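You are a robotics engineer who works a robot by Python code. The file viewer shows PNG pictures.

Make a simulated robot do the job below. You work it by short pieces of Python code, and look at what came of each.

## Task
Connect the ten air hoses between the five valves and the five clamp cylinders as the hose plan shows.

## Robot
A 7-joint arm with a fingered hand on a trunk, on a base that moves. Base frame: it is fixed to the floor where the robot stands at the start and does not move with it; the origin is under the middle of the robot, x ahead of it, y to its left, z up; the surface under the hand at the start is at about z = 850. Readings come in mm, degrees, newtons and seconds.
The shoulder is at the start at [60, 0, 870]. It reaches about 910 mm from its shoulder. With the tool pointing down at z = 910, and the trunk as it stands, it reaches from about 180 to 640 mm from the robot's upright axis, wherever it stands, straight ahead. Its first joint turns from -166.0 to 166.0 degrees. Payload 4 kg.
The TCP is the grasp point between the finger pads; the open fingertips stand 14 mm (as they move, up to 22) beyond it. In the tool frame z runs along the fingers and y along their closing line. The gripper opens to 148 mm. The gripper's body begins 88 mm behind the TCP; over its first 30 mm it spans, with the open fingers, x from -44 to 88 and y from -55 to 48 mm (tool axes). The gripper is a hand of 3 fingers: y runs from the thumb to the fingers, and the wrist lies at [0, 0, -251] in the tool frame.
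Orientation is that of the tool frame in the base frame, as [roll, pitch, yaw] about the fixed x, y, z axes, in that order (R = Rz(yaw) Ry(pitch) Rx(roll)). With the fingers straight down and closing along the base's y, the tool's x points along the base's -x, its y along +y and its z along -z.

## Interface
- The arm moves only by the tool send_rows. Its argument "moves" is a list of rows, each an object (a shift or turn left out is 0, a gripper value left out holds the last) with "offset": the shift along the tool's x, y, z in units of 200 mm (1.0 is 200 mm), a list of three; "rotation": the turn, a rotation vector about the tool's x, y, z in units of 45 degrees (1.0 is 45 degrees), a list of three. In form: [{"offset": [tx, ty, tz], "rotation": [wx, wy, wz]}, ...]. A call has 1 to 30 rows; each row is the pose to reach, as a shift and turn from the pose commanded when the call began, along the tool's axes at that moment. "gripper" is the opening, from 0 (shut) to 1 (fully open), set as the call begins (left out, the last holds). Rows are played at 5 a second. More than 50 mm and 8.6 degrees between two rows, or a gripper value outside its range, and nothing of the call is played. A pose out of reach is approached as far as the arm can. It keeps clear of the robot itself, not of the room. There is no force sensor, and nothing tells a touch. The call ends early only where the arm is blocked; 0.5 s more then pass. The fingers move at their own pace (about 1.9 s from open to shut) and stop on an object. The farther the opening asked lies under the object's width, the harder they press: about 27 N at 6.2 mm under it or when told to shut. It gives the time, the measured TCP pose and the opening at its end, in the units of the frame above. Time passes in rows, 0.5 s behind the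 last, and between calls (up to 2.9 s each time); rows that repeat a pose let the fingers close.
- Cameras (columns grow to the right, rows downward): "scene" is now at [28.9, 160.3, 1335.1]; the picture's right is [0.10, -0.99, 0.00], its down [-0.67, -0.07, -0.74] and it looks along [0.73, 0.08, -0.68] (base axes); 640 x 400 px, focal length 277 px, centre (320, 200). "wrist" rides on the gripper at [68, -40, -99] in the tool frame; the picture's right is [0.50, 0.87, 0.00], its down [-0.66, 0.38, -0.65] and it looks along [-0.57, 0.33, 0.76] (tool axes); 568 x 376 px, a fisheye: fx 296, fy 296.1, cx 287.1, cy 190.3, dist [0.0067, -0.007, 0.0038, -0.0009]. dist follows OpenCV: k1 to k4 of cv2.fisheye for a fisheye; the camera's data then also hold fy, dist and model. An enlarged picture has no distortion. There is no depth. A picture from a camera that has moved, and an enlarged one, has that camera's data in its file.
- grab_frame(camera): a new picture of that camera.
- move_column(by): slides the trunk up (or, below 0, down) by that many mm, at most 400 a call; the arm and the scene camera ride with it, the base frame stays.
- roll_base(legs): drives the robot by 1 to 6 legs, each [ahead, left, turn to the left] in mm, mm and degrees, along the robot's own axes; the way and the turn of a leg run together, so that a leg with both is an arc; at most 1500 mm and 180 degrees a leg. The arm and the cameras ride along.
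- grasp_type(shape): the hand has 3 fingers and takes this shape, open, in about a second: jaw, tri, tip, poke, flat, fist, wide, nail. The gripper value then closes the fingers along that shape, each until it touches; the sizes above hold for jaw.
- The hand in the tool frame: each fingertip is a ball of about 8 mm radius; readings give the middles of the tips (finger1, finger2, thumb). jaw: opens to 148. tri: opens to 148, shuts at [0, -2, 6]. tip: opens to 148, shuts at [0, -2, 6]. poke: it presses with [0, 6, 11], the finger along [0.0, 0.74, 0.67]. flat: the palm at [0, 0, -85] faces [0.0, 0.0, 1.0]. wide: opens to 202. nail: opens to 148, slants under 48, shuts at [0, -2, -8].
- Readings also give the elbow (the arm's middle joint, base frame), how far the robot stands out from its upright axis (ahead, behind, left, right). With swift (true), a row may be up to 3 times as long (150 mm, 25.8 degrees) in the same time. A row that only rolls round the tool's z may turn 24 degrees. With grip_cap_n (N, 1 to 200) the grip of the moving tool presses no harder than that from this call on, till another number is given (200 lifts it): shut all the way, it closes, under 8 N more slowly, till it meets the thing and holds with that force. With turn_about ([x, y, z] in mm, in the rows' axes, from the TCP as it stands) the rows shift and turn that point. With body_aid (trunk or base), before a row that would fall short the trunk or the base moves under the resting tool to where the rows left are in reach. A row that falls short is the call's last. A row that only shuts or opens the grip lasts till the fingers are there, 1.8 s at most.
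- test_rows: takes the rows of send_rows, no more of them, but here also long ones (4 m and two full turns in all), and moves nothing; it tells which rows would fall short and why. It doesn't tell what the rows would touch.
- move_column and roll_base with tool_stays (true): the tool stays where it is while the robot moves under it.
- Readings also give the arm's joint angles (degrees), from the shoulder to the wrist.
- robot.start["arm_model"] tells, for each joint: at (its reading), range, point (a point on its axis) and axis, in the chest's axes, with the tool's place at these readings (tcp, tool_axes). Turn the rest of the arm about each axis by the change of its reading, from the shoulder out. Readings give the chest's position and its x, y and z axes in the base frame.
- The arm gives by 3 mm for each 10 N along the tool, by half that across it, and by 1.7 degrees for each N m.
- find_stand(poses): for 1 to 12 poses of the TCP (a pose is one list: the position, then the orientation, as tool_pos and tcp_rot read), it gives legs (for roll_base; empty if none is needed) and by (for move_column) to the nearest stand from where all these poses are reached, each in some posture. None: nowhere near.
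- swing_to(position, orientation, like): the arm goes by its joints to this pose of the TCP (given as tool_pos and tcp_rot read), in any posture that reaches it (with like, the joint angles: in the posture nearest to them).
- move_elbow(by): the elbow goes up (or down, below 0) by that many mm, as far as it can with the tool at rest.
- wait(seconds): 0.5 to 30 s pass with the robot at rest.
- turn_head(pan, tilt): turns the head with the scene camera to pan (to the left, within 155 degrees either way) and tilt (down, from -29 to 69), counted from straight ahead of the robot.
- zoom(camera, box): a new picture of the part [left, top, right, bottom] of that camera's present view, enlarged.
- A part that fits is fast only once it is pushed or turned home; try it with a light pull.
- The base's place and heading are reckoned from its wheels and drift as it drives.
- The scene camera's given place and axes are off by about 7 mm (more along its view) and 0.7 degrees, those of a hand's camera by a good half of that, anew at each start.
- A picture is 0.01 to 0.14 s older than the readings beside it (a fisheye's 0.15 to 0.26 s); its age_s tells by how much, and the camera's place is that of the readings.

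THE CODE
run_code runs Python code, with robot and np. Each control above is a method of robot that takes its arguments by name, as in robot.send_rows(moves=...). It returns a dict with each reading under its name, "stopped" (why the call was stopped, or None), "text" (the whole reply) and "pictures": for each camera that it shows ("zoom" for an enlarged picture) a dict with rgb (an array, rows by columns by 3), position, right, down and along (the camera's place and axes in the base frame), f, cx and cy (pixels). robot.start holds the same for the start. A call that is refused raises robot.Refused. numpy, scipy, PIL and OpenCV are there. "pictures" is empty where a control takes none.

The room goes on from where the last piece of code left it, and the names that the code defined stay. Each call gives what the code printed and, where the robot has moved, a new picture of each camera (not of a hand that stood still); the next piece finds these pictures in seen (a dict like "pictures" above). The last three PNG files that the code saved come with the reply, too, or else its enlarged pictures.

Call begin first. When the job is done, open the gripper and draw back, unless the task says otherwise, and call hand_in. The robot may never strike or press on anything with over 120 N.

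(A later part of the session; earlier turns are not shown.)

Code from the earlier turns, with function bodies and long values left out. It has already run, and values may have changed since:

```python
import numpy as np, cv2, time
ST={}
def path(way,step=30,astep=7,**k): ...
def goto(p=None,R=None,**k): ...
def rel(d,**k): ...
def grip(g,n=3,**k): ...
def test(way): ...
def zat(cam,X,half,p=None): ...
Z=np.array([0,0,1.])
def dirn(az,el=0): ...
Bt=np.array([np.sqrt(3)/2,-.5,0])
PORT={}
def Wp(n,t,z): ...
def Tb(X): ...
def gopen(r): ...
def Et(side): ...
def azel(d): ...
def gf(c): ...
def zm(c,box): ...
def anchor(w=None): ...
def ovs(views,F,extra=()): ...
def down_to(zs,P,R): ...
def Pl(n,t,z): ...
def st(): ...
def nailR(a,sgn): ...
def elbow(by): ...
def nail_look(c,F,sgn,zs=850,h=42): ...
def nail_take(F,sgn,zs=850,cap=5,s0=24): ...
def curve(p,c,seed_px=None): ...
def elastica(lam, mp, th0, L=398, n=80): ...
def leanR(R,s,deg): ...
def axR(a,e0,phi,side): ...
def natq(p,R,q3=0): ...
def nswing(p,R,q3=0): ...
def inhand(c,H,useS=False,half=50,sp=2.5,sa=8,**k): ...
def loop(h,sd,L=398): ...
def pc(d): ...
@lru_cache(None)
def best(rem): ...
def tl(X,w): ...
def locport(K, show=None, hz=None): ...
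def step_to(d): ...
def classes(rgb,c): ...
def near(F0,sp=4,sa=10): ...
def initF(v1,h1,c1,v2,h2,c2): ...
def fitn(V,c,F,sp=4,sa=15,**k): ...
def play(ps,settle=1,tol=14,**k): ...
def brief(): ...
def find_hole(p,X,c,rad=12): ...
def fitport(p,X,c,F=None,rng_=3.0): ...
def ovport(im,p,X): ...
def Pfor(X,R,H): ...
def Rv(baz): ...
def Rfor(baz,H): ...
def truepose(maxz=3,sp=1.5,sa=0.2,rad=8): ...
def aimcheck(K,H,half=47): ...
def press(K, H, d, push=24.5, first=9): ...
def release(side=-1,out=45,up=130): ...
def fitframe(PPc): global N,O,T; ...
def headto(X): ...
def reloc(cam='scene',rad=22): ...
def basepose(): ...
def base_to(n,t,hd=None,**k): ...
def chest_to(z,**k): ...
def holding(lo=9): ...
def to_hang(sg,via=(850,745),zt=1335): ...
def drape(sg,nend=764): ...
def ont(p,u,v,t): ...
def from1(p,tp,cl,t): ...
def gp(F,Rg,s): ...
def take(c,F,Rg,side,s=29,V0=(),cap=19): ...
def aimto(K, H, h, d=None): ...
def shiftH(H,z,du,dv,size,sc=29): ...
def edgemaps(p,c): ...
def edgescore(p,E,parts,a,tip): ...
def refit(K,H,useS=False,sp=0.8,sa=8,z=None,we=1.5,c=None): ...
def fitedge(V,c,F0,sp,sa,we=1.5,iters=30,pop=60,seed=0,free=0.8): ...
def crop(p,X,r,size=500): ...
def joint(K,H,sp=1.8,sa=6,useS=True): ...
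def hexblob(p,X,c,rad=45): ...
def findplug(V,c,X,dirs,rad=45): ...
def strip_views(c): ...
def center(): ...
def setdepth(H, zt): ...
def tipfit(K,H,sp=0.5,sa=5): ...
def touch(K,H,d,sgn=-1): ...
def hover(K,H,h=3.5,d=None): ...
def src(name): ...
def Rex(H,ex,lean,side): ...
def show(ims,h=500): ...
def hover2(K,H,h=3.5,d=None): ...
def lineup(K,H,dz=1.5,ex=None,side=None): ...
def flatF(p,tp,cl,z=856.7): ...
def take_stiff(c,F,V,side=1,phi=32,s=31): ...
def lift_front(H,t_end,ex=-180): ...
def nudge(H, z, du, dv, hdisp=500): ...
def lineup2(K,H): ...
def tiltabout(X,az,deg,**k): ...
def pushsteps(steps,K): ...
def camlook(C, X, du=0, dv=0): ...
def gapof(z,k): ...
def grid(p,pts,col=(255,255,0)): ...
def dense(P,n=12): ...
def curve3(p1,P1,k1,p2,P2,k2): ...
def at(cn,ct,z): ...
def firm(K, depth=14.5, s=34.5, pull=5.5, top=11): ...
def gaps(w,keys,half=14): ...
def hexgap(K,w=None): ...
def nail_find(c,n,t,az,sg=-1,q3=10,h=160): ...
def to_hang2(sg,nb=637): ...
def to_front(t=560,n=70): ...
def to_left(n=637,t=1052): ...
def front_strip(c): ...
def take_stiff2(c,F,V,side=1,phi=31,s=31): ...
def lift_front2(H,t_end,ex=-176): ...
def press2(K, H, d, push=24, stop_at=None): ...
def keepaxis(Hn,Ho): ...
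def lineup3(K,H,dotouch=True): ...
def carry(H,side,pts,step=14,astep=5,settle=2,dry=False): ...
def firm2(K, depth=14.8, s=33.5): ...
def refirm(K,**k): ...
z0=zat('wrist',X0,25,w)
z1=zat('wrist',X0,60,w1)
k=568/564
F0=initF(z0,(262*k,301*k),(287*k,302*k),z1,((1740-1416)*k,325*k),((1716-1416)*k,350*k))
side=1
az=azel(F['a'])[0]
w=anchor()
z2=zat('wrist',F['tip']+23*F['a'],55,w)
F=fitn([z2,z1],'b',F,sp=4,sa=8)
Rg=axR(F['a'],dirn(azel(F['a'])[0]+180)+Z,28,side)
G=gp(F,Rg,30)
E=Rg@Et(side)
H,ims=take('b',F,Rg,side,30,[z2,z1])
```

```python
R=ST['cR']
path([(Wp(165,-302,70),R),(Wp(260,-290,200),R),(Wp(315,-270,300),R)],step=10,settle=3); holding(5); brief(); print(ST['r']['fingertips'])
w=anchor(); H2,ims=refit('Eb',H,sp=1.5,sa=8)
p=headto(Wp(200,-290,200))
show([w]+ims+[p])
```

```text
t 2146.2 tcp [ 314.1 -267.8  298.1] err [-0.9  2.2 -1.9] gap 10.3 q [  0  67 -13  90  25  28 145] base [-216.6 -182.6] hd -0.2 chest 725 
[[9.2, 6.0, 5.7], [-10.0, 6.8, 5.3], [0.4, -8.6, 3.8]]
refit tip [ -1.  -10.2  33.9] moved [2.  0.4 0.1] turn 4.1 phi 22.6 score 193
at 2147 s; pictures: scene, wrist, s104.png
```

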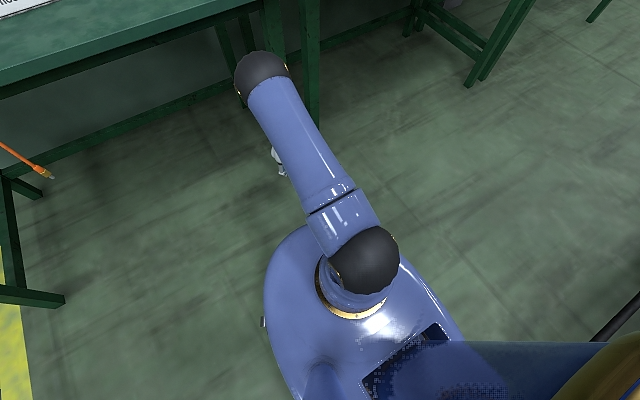

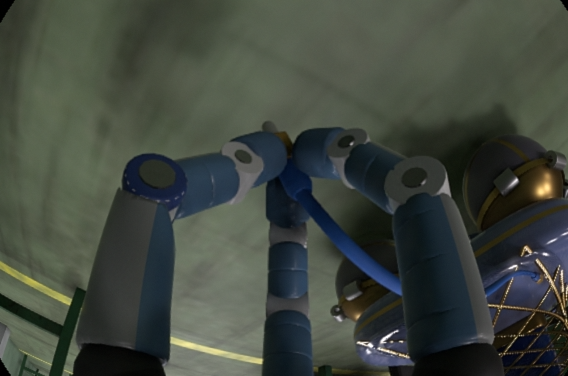

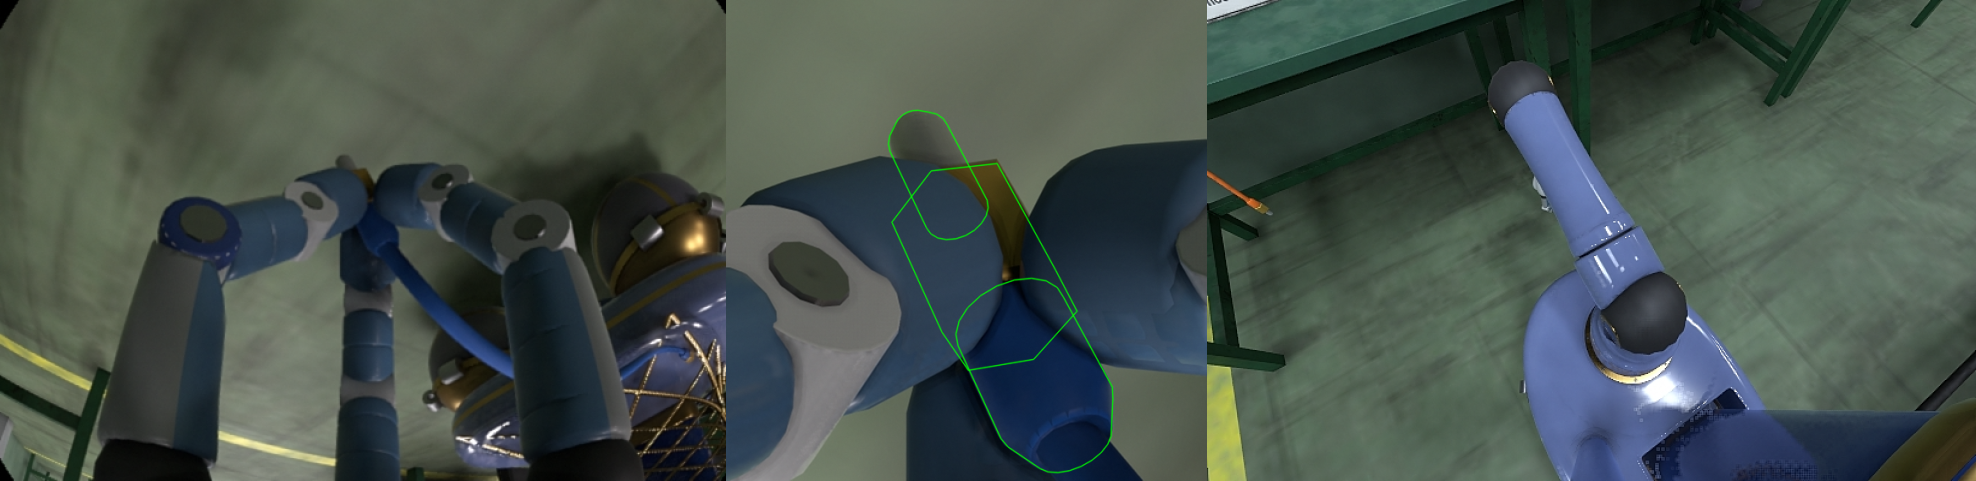

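```python
H=H2; ex=azel(ST['cR']@Bt)[0]-120; print(ex)
carry(H,1,[(290,-270,420,ex,25),(245,-270,600,ex,25)],step=9,settle=5)
w=gf('wrist'); print(ST['r']['fingertips'])
chest_to(900); holding(5); chest_to(1060); holding(5); anchor(); brief()
p=headto(Wp(200,-270,800))
show([w,gf('wrist'),p])
```

```text
-173.72891767780777
t 2157.2 tcp [ 235.  -273.3  634.5] err [ 1.6 -1.8  1.1] gap 10.2 q [-12  14 -29 113   8  53 154] base [-216.6 -182.6] hd -0.2 chest 722 
[[9.2, 6.0, 5.7], [-10.0, 6.8, 5.3], [-0.1, -9.4, 3.8]]
t 2163.9 tcp [ 233.7 -273.1  974.4] err [-1.2  0.6 -0.1] gap 10.7 q [-11  13 -27 113   7  53 155] base [-216.6 -182.6] hd -0.2 chest 1058
at 2168 s; pictures: scene, wrist, s105.png
```

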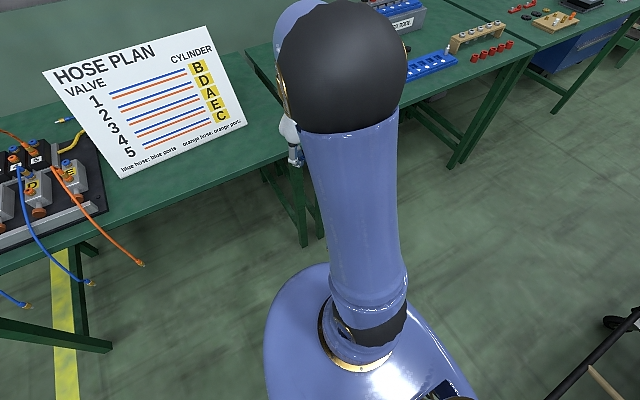

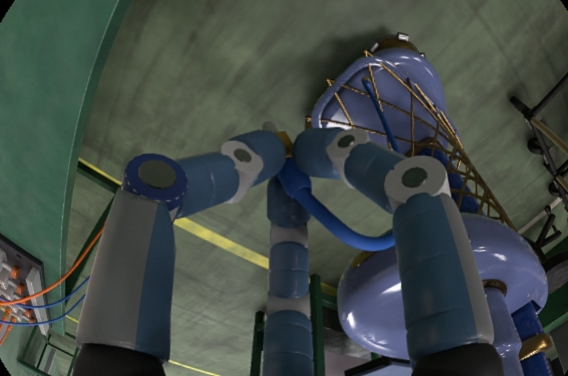

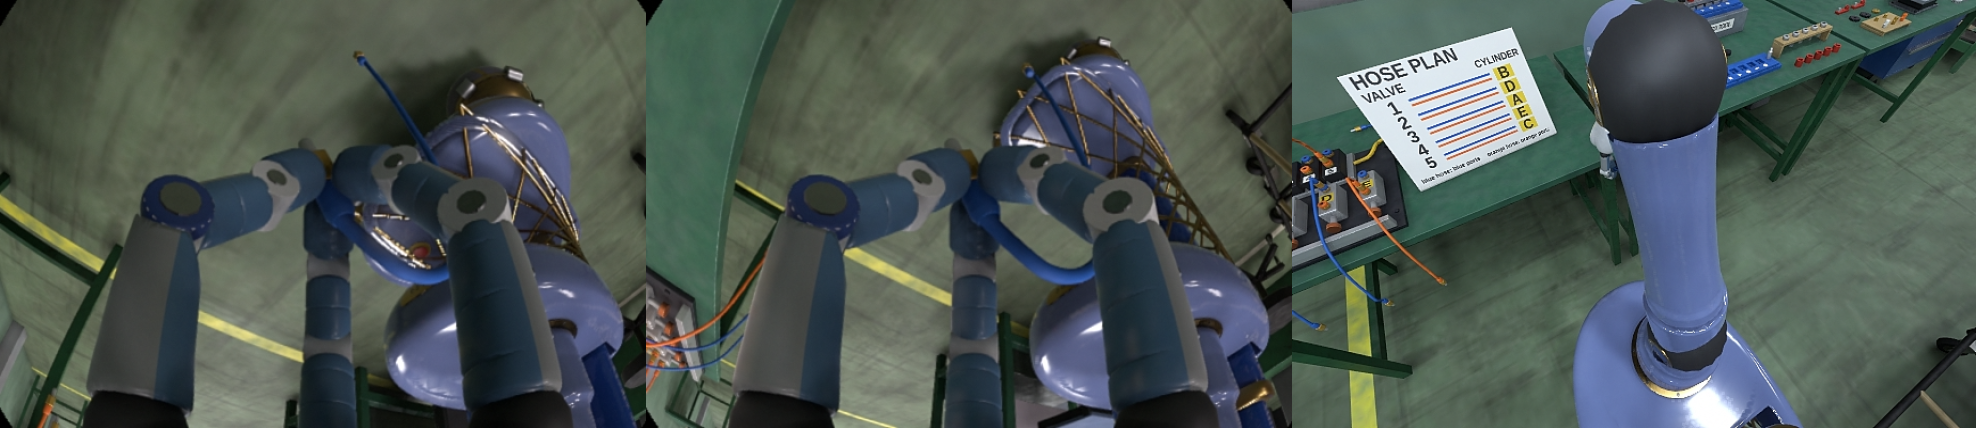

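```python
carry(H,1,[(215,-230,1100,-150,22),(200,-195,1190,-115,20)],step=11,astep=4,settle=4)
base_to(40,0); holding(5); base_to(55,225); holding(5)
base_to(65,430,tool_stays=True); holding(5)
p=reloc(rad=28); p=reloc(); brief()
show([p,gf('wrist')],600)
```

```text
t 2177.7 tcp [ 196.5 -203.4 1223.2] err [-0.1 -0.4 -1.1] gap 10.3 q [-17   1 -19  82  -2  98 113] base [-216.6 -182.6] hd -0.2 chest 1058 
t 2180.8 tcp [ 455.1  -18.5 1224.4] err [0. 0. 0.] gap 10.8 q [-17   1 -19  82  -2  98 113] base [42.1  3.4] hd -0.3 chest 1060 
t 2183.8 tcp [ 469.3  199.3 1224.4] err [0. 0. 0.] gap 10.9 q [-17   1 -19  82  -2  98 113] base [ 51.  226.1] hd -0.2 chest 1059 
t 2189.6 tcp [ 469.3  208.5 1223.8] err [0. 0. 0.] gap 11.2 q [  5  11 -34  71   4  98  78] base [ 65.4 428.1] hd 0.4 chest 1059 
frame from 7 shift [ 4.8 -1.5] turn -0.42 res 0.56
frame from 7 shift [-0.1  0.1] turn -0.02 res 0.53
t 2189.6 tcp [ 466.6  208.5 1223.8] err [0. 0. 0.] gap 11.2 q [  5  11 -34  71   4  98  78] base [ 61.1 425. ] hd 0.9 chest 1059
at 2192 s; pictures: scene, wrist, s106.png
```

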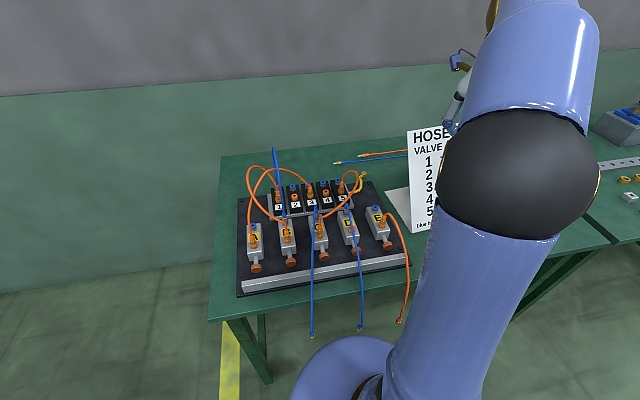

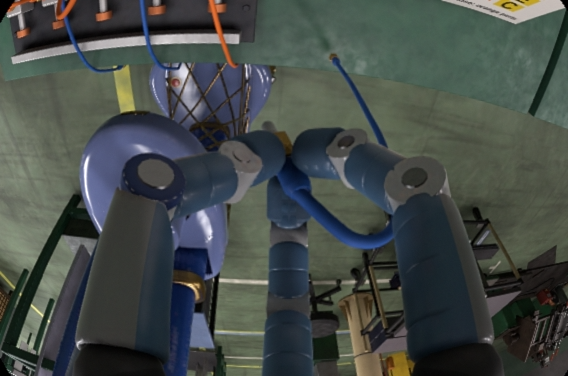

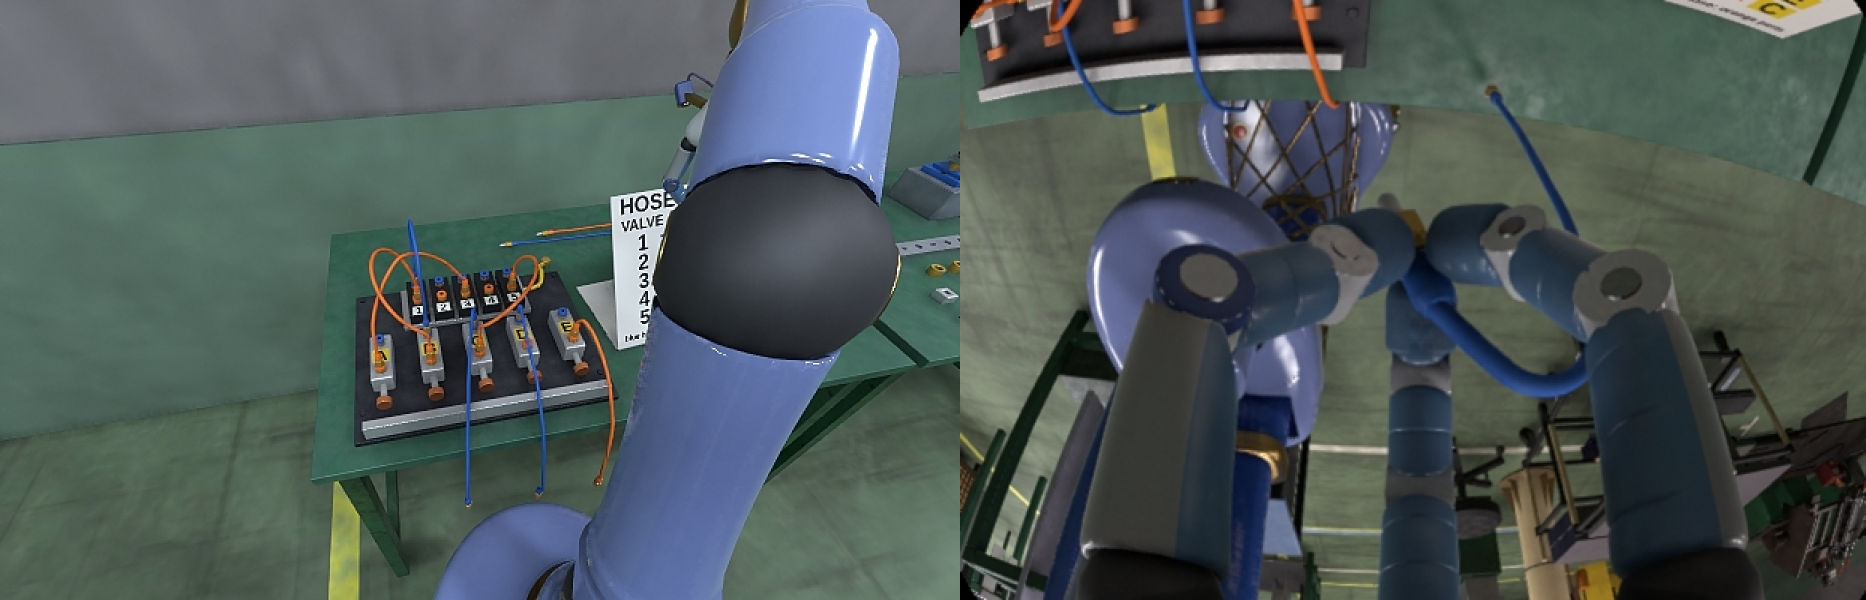

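```python
K='Eb'
carry(H,1,[(435,235,1170,-150,18)],settle=4)
carry(H,1,[(435,240,1010,-152,12),(515,292,1000,-155,10),(605,294,995,-157,6),(609.8,292.3,950,-157,2)],step=12)
p=headto(PORT[K])
H2,ims=refit(K,H,useS=True,sp=2,sa=6)
show([zat('scene',Wp(540,300,940),130)]+ims)
```

```text
t 2195.1 tcp [ 428.2  231.5 1204. ] err [-0.4  0.5 -0.6] gap 11.7 q [ -2   3 -34  84  -3  95 119] base [ 61.1 425. ] hd 0.9 chest 1059 
Traceback (most recent call last):
  File "code223", line 3, in <module>
    carry(H,1,[(435,240,1010,-152,12),(515,292,1000,-155,10),(605,294,995,-157,6),(609.8,292.3,950,-157,2)],step=12)
    ~~~~~^^^^^^^^^^^^^^^^^^^^^^^^^^^^^^^^^^^^^^^^^^^^^^^^^^^^^^^^^^^^^^^^^^^^^^^^^^^^^^^^^^^^^^^^^^^^^^^^^^^^^^^^^^^
RuntimeError: hand is empty, gap 0.0
at 2204 s; pictures: scene, wrist
```

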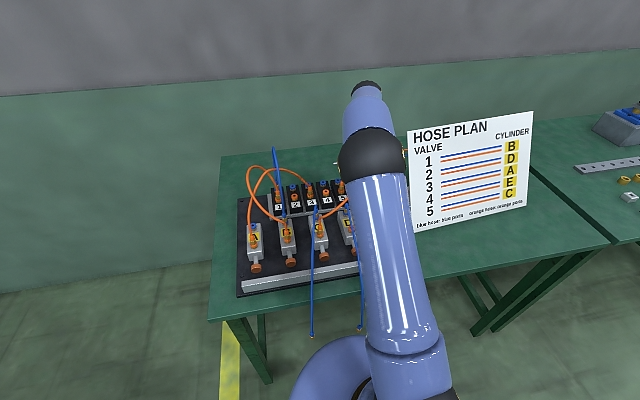

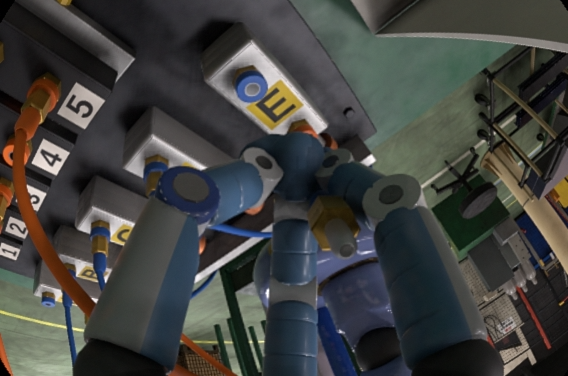

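```python
w=anchor(); i0=w['rgb']; R=ST['cR']; print(Tb(ST['cp']))
path([(ST['cp']+45*Z,R),(Wp(545,290,1110),Rv(-37)),(Wp(490,250,1200),Rv(-30))],step=10,astep=3,settle=3); w=gf('wrist'); brief()
p=headto(Wp(450,220,1000))
show([i0,w,p])
```

```text
[611.5 292.9 985.9]
t 2213.8 tcp [ 489.4  250.7 1199.4] err [-0.6  0.7 -0.6] gap 0.0 q [  2  10 -30  76   5  95 120] base [ 61.1 425. ] hd 0.9 chest 1059
at 2217 s; pictures: scene, wrist, s107.png
```

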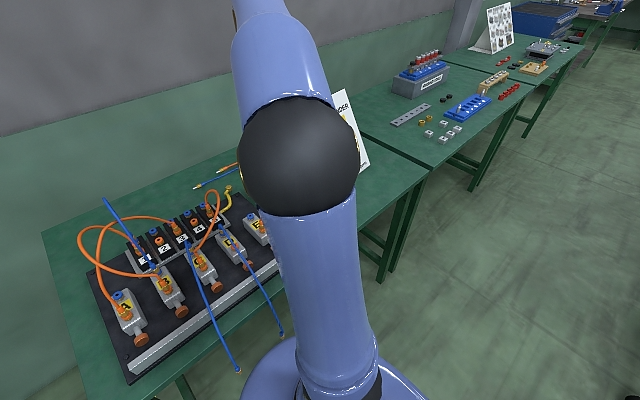

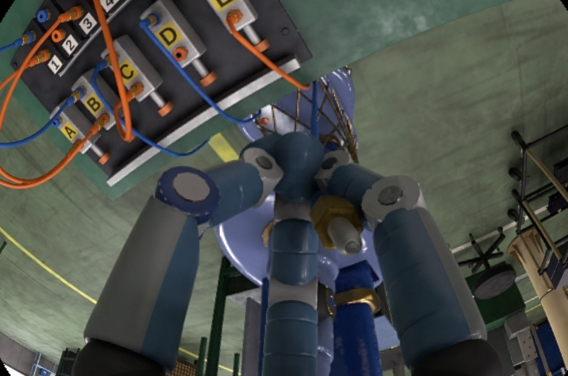

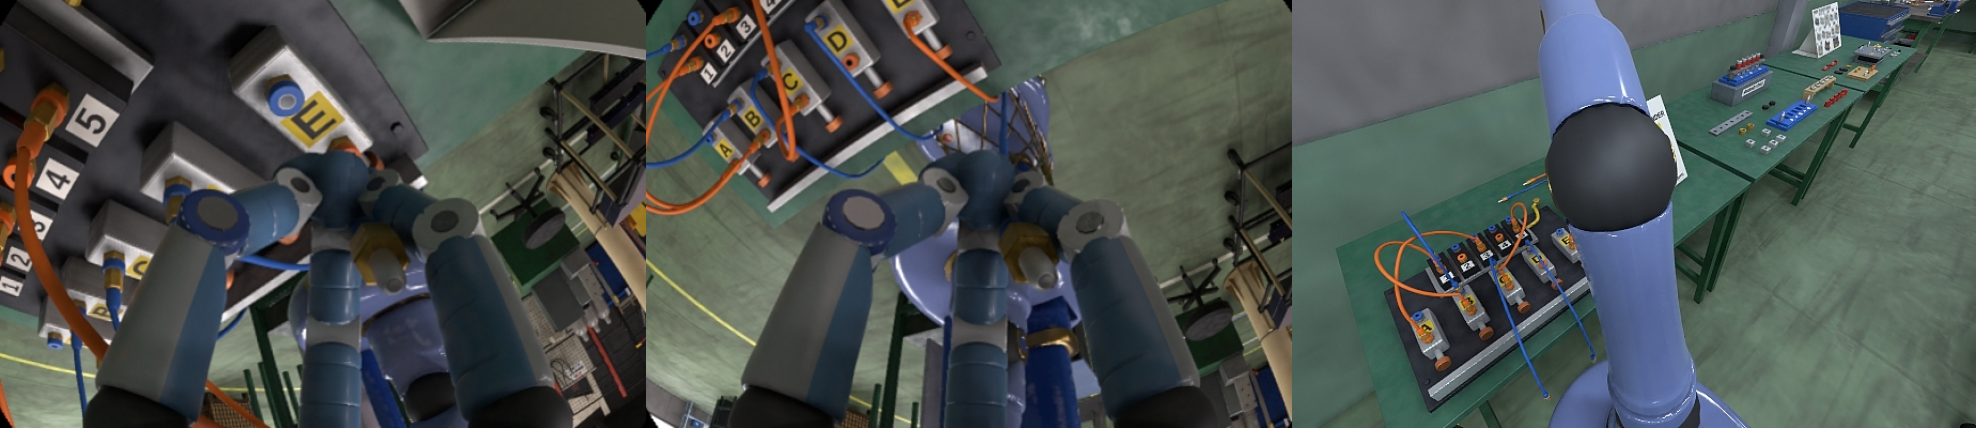

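```python
chest_to(1140); anchor()
path([(Wp(480,240,1335),Rv(-25)),(Wp(490,215,1335),Rv(-15))],step=9,astep=3,settle=4); w1=gf('wrist')
base_to(55,250,tool_stays=True); w2=gf('wrist')
base_to(55,-10); w3=gf('wrist'); brief()
p=headto(Wp(470,-50,1100))
show([w1,w3,p])
```

```text
t 2231.8 tcp [ 489.8  219.  1336.4] err [0. 0. 0.] gap 0.0 q [-11   7 -21  69   3 105 127] base [ 53.7 254.1] hd 1.0 chest 1140 
t 2235.4 tcp [ 492.5  -48.7 1336. ] err [0. 0. 0.] gap 0.0 q [-11   7 -21  69   3 105 127] base [ 61.  -17.4] hd 1.4 chest 1139 
t 2235.4 tcp [ 492.5  -48.7 1336. ] err [0. 0. 0.] gap 0.0 q [-11   7 -21  69   3 105 127] base [ 61.  -17.4] hd 1.4 chest 1139
at 2239 s; pictures: scene, wrist, s108.png
```

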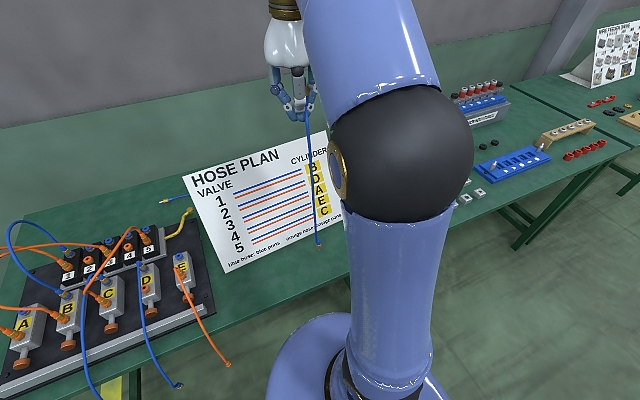

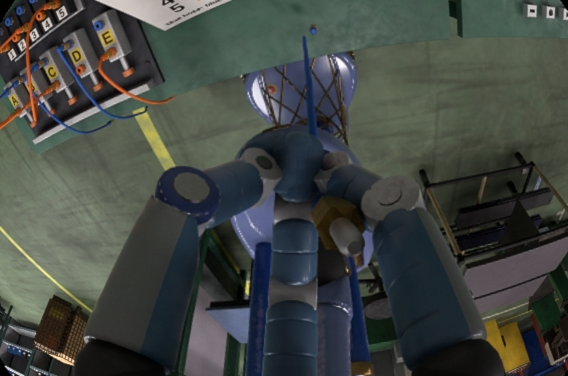

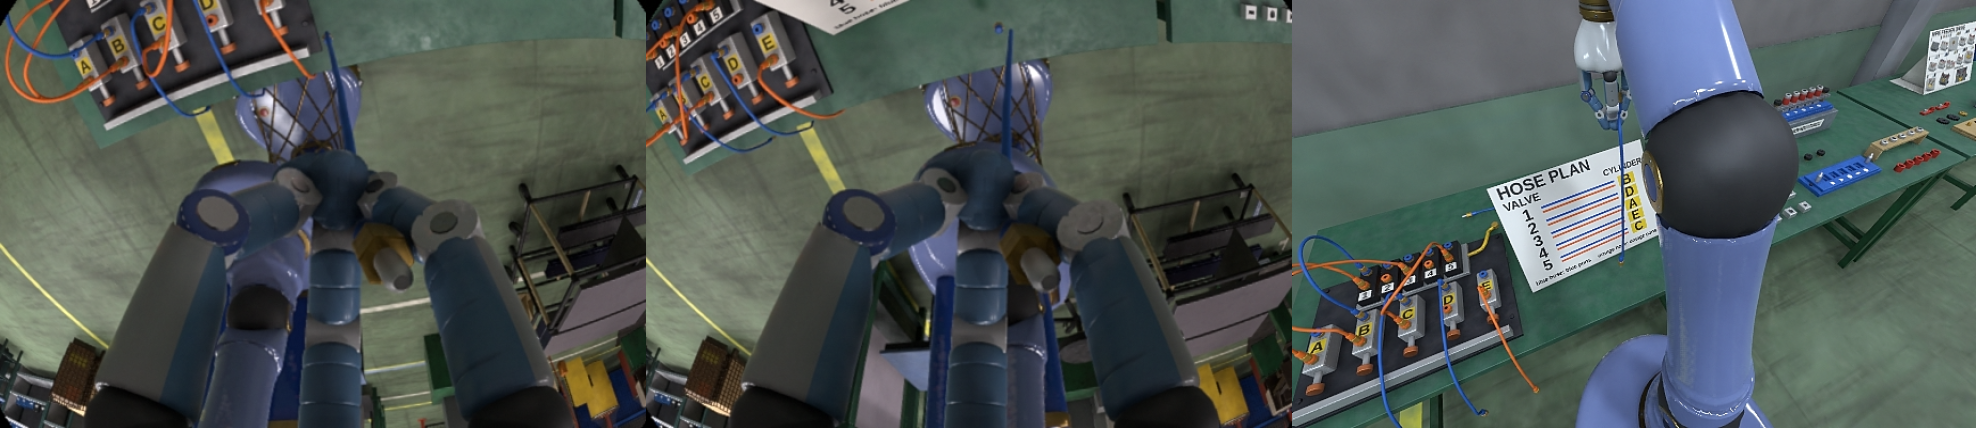

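```python
Rl=Rv(28)
path([(Wp(475,-150,1335),Rv(10)),(Wp(475,-250,1330),Rl)],step=10,astep=3,settle=8); w1=gf('wrist')
way=[(Wp(475,-250,1290),Rl),(Wp(475,-215,1262),Rl)]
for al,R_ in [(70,425),(55,425),(40,425),(25,428),(12,430)]:
    way.append((Wp(475,-285+R_*np.cos(np.radians(al)),850+R_*np.sin(np.radians(al))),Rl))
way.append((Wp(475,145,885),Rl))
path(way,step=11,settle=2); anchor(); brief()
p=headto(Wp(470,-60,860))
show([w1,gf('wrist'),p])
```

```text
t 2264.5 tcp [475.3 143.3 883.7] err [-0.8  1.1 -0.3] gap 0.0 q [-24  32  -1 120   1  27 115] base [ 61.  -17.2] hd 1.4 chest 1139
at 2268 s; pictures: scene, wrist, s109.png
```

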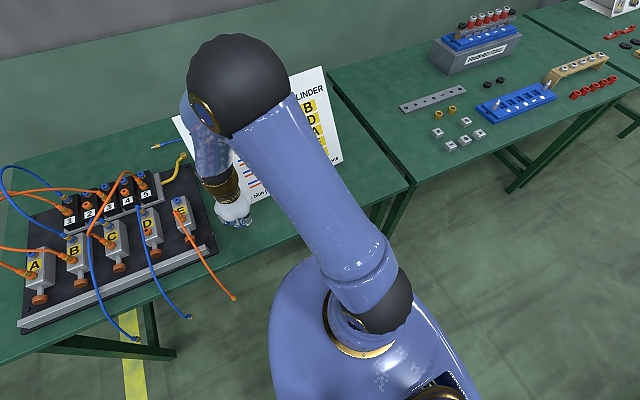

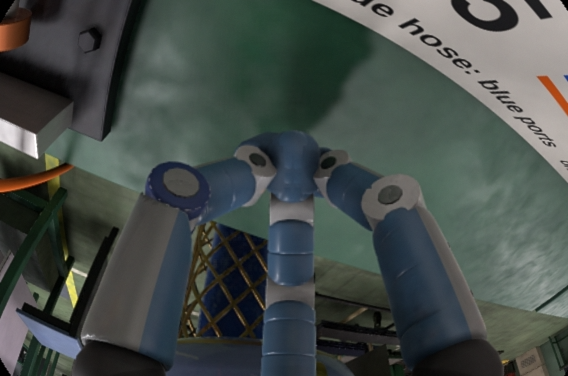

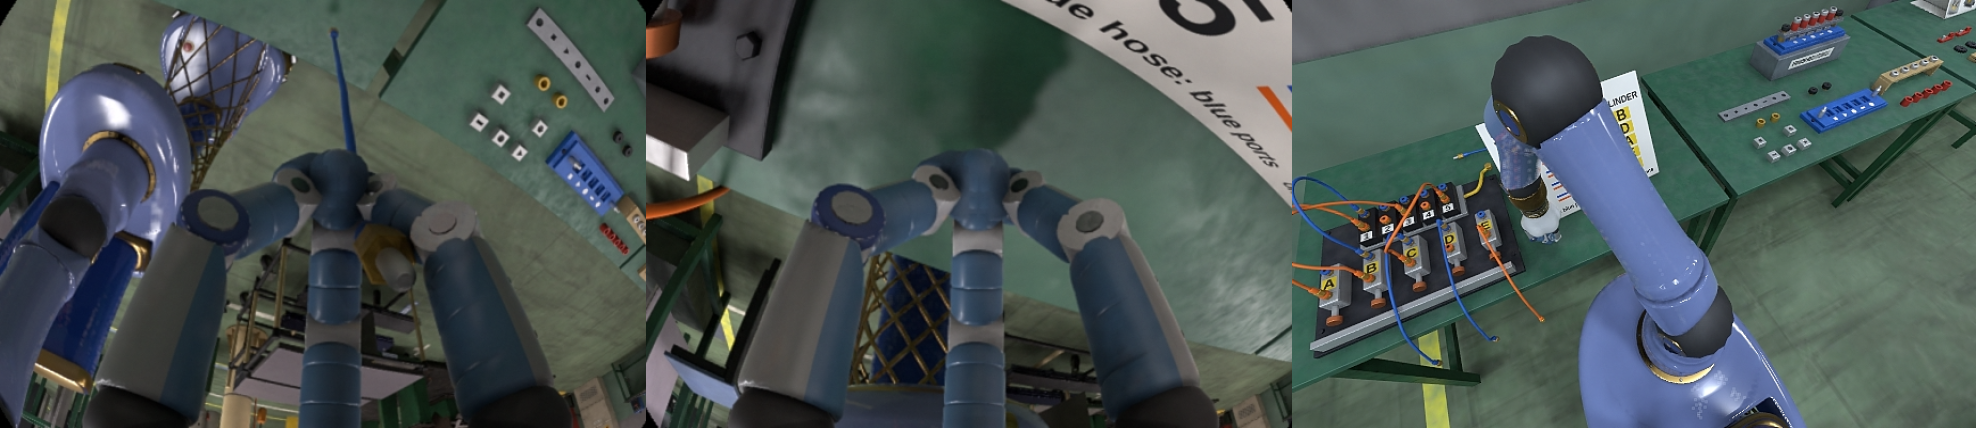

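```python
rel([0,0,170],step=25); grip(gopen(34),2,grip_cap_n=8)
goto(Wp(400,200,1100),Rv(60)); p1=headto(Wp(400,-200,600))
goto(Wp(330,-100,1080),Rv(150)); goto(Wp(310,-380,950),Rv(225),settle=2); w=anchor(); brief()
show([p1,w],620)
```

```text
t 2282.8 tcp [ 312.4 -380.7  950.6] err [0.6 0.6 0.2] gap 52.0 q [ -70  -42 -120  115  -47   52 -128] base [ 61.  -17.2] hd 1.4 chest 1139
at 2283 s; pictures: scene, wrist, s110.png
```

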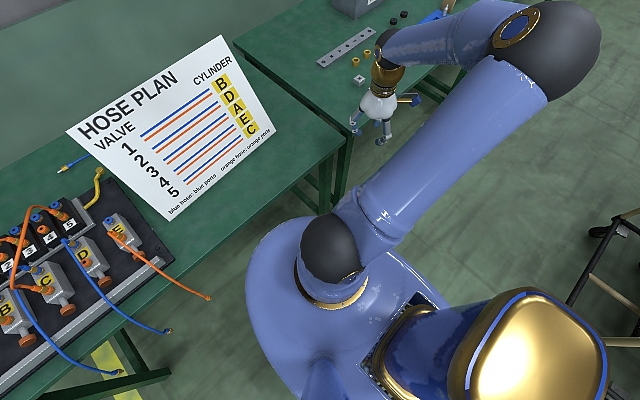

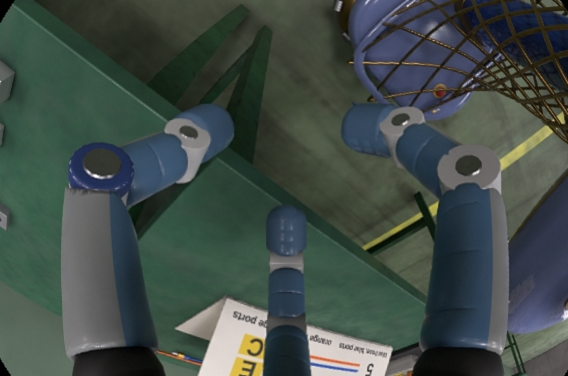

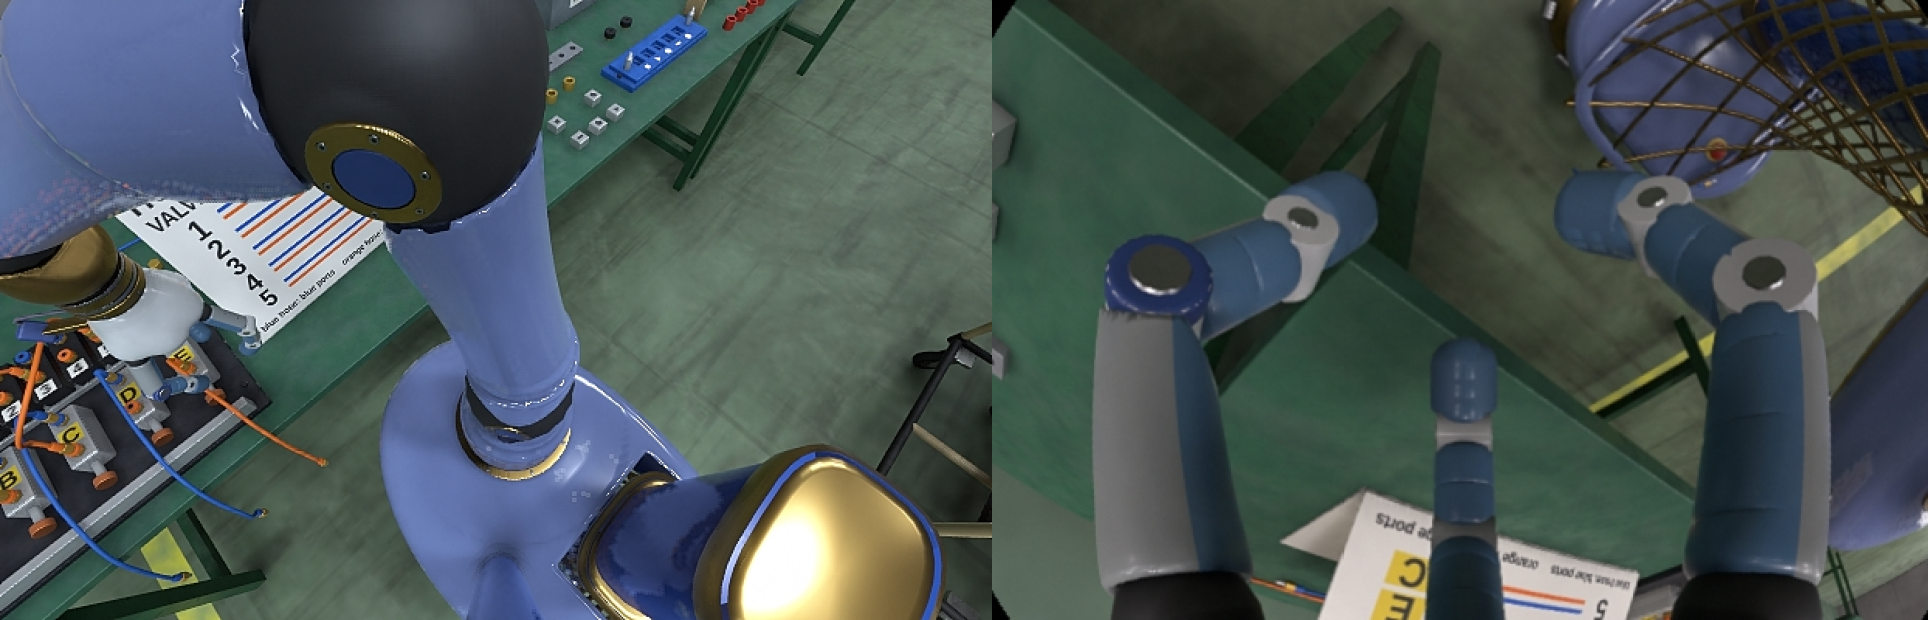

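```python
import inspect
st(); brief()
print(ST['r']['text'][:2500] if 'text' in ST['r'] else ST['r'])
a=headto(Wp(330,-300,0)); b=headto(Wp(200,-100,0)); c=headto(Wp(100,-450,0))
w=gf('wrist')
show([a,b],600); show([c,w],600)
```

```text
gap 52.0 r [34.3 34.6 34.2] z [6.5 6.  6.4] tcp [ 311.8 -381.2  950.4] err [0. 0. 0.]
t 2282.8 tcp [ 312.4 -380.7  950.6] err [0.6 0.6 0.2] gap 52.0 q [ -70  -42 -120  115  -47   52 -128] base [ 61.  -17.2] hd 1.4 chest 1139 
t: 2282.8
tool_pos: [388.8, -285.3, 950.6]
tcp_rot: [179.8, -0.2, -149.5]
finger_gap: 52.0
shape: jaw
fingertips: [[29.6, 17.4, 6.5], [-30.2, 16.9, 6.0], [0.2, -34.2, 6.4]]
joint angles: [-70.1, -41.6, -119.7, 114.7, -46.6, 52.5, -128.2]
elbow: [121.5, -225.2, 1379.5]
joints allow a turn about the tool's z of: [320.0, -60.0]
trunk travel left (down, up): [-574.0, 16.0]
robot x, y, heading: [50.3, -1.1, 16.7]
stands out: [304.0, 341.0, 289.0, 446.0]
chest position: [46.6, -2.2, 1139.2]
chest axes: [[0.9581, 0.2865, 0.0], [-0.2865, 0.9581, -0.0002], [0.0, 0.0002, 1.0]]
head pan, tilt: [-45.8, 64.0]
at 2286 s; pictures: scene, wrist, s111.png, s112.png
```

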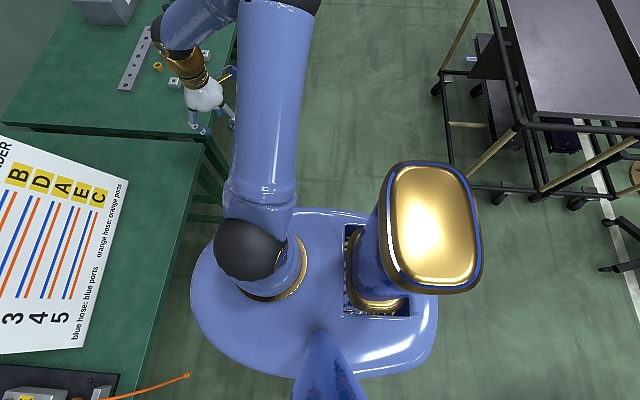

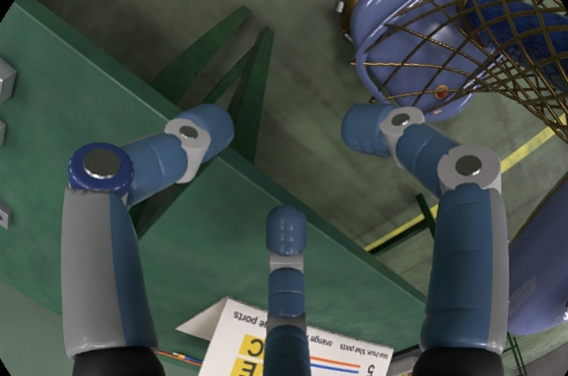

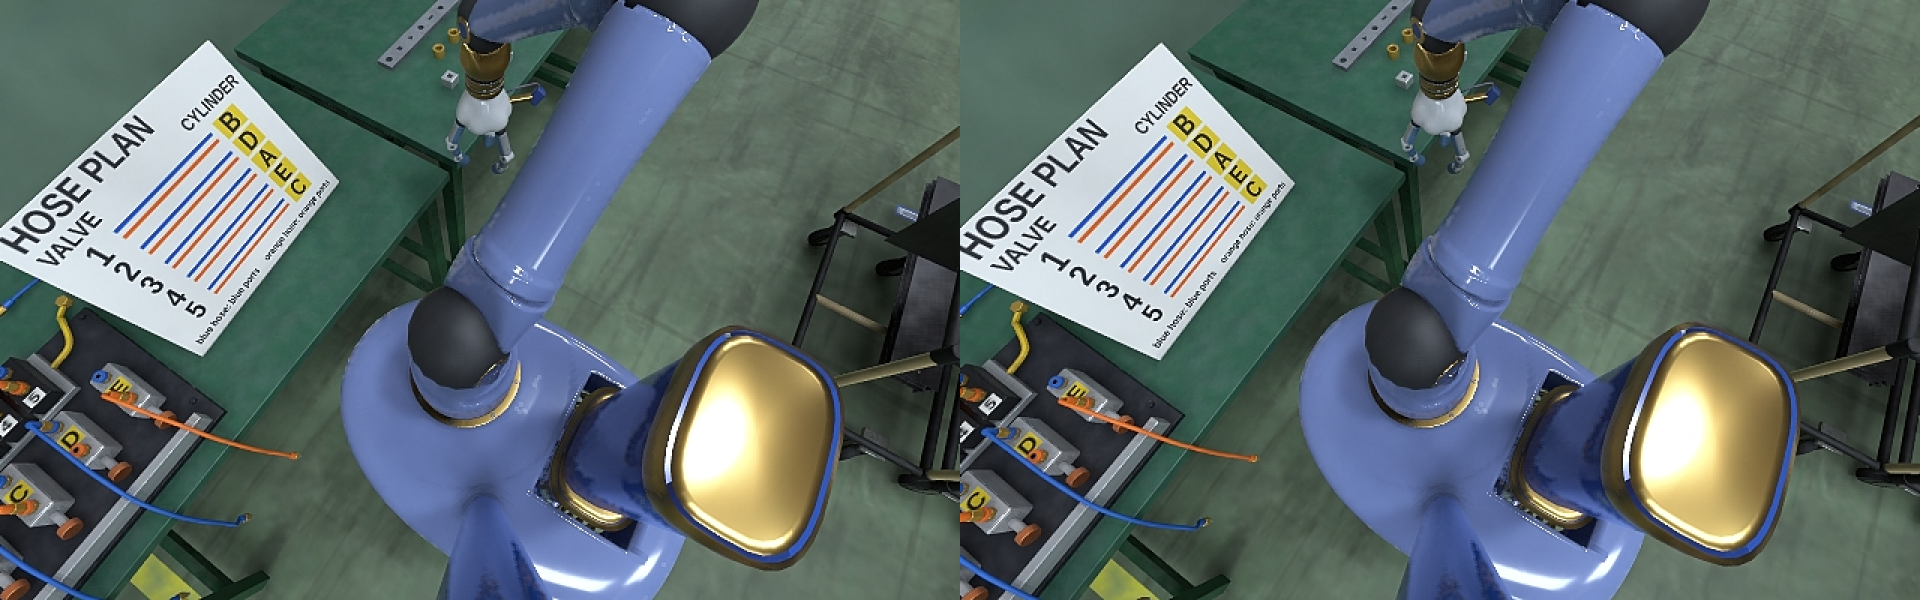

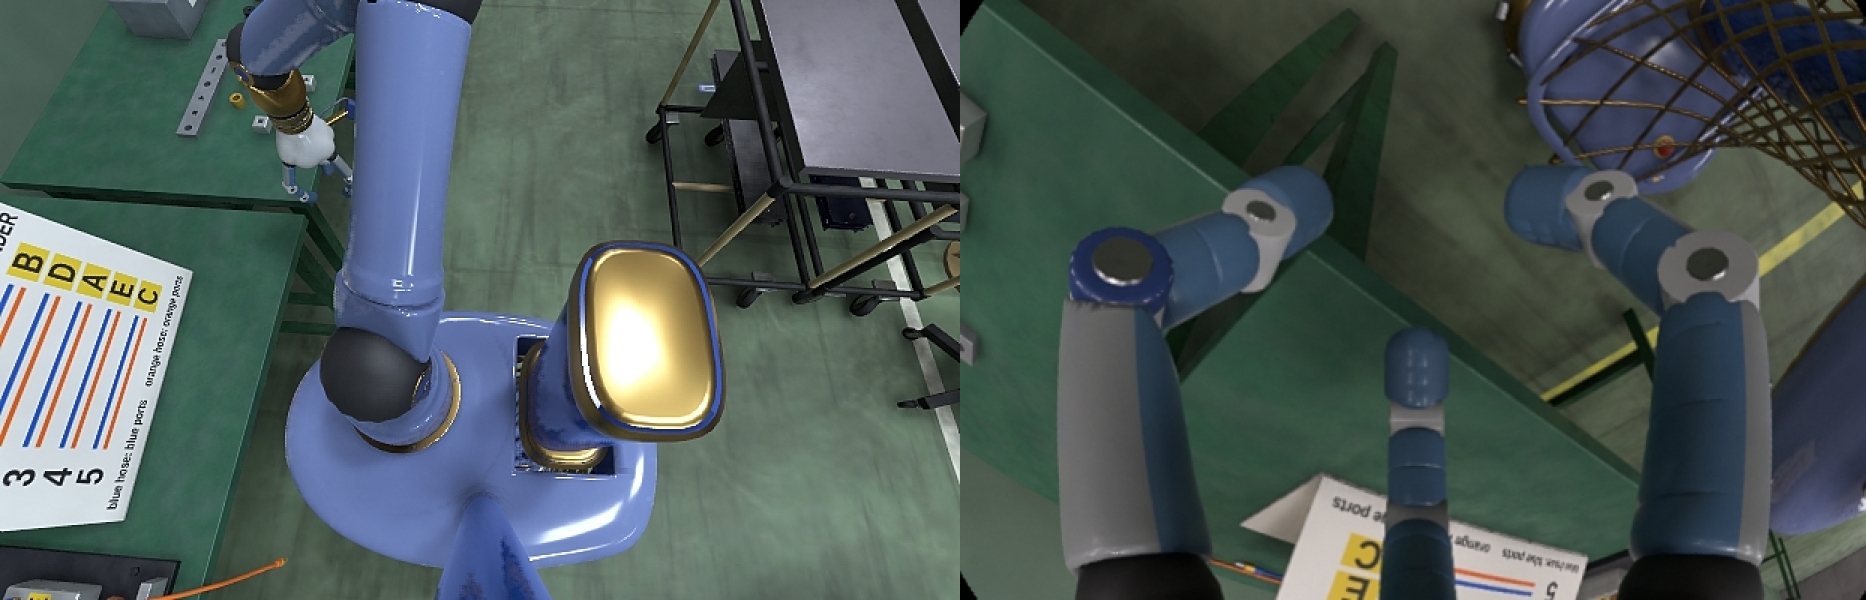

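```python
grip(1.0,6)
w=gf('wrist')
z1=zm('wrist',[300,0,540,160]); z2=zm('wrist',[130,0,370,160])
show([z1,z2],660); show([w],750)
```

```text
at 2289 s; pictures: scene, wrist, s113.png, s114.png
```

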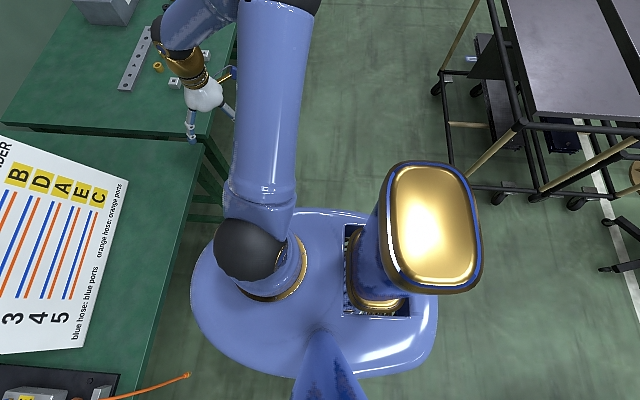

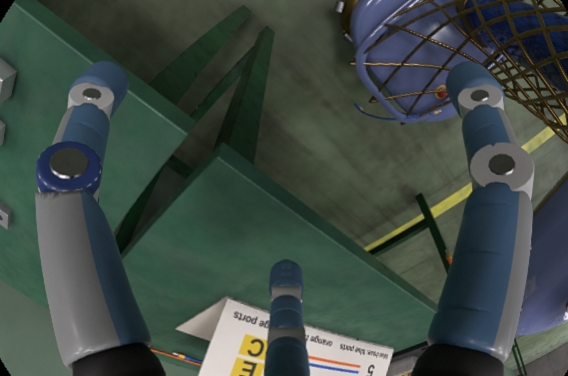

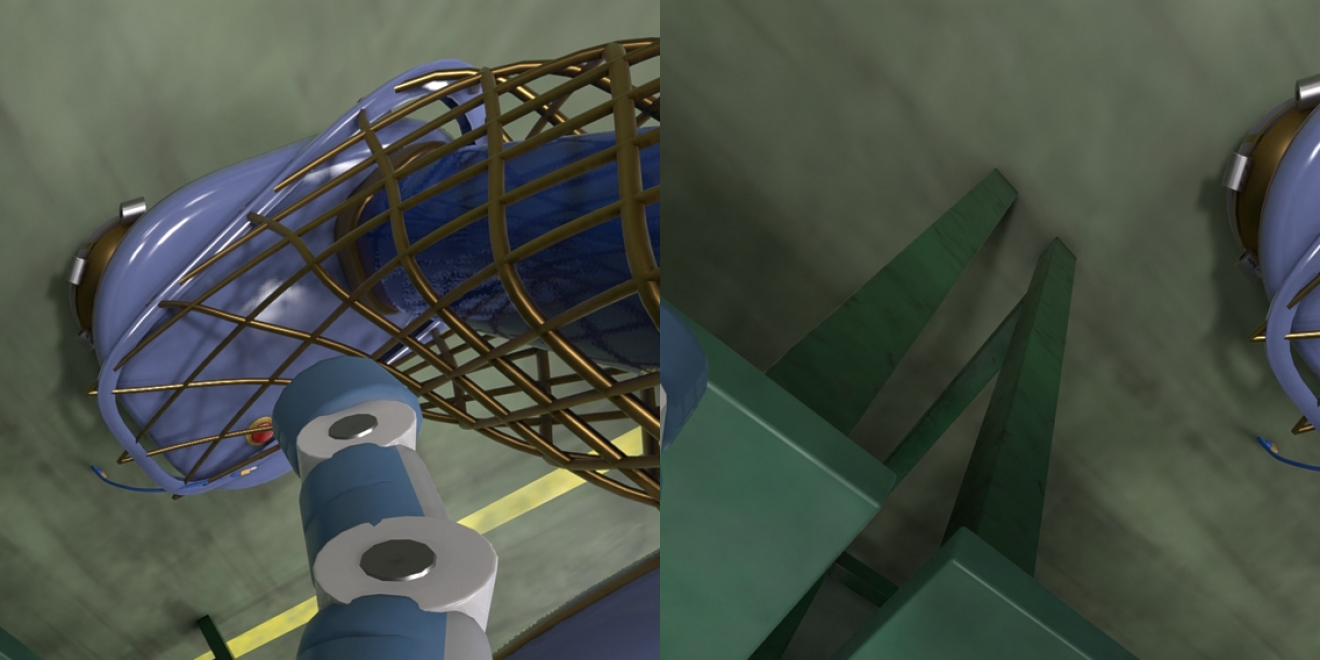

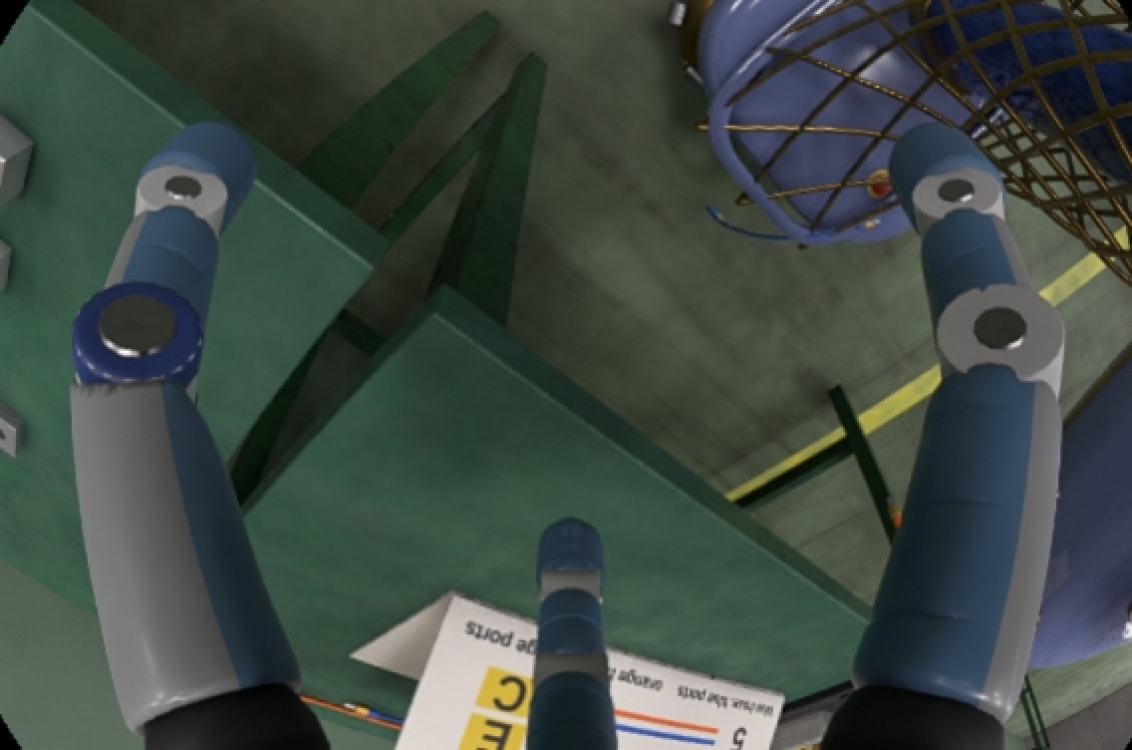

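```python
z1=zm('wrist',[340,70,450,145])
show([z1],900)
zA=z1
```

```text
at 2289 s; pictures: s115.png
```

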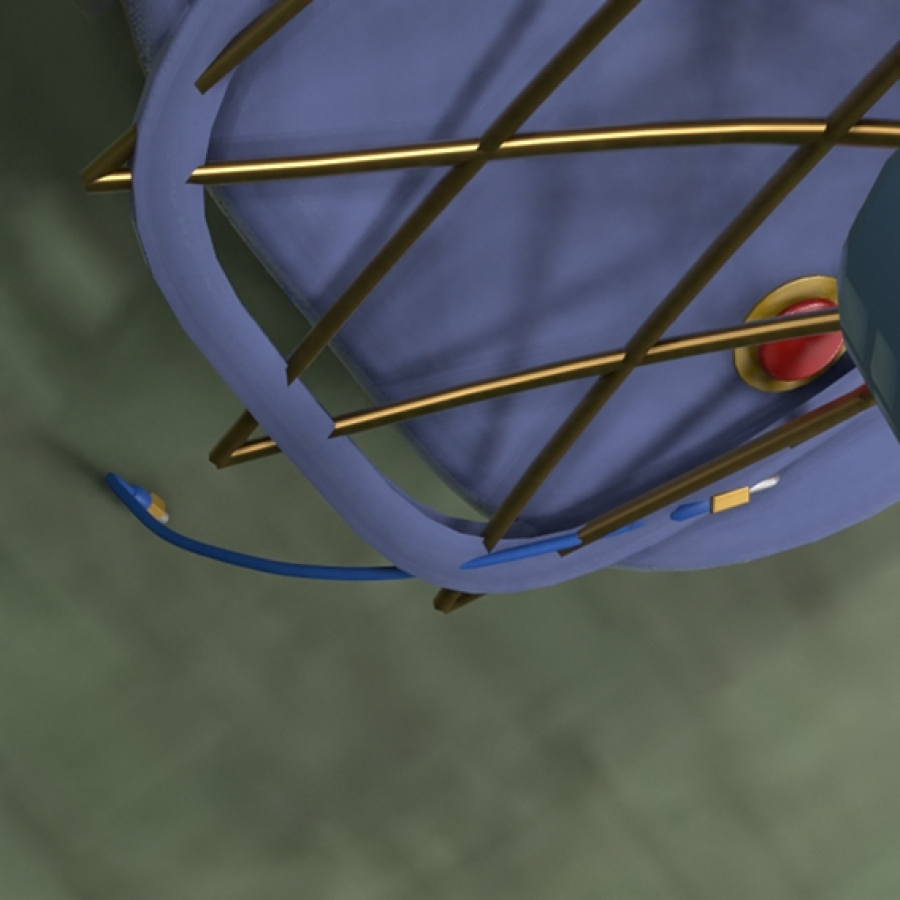

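```python
base_to(-200,-17); brief()
w=gf('wrist'); z1=zm('wrist',[280,40,450,180]); show([z1],800)
```

```text
t 2290.9 tcp [  48.2 -381.9  952. ] err [0. 0. 0.] gap 146.9 q [ -70  -42 -120  115  -47   52 -128] base [-204.3  -17.9] hd 1.5 chest 1139 
t 2290.9 tcp [  48.2 -381.9  952. ] err [0. 0. 0.] gap 146.9 q [ -70  -42 -120  115  -47   52 -128] base [-204.3  -17.9] hd 1.5 chest 1139
at 2291 s; pictures: scene, wrist, s116.png
```

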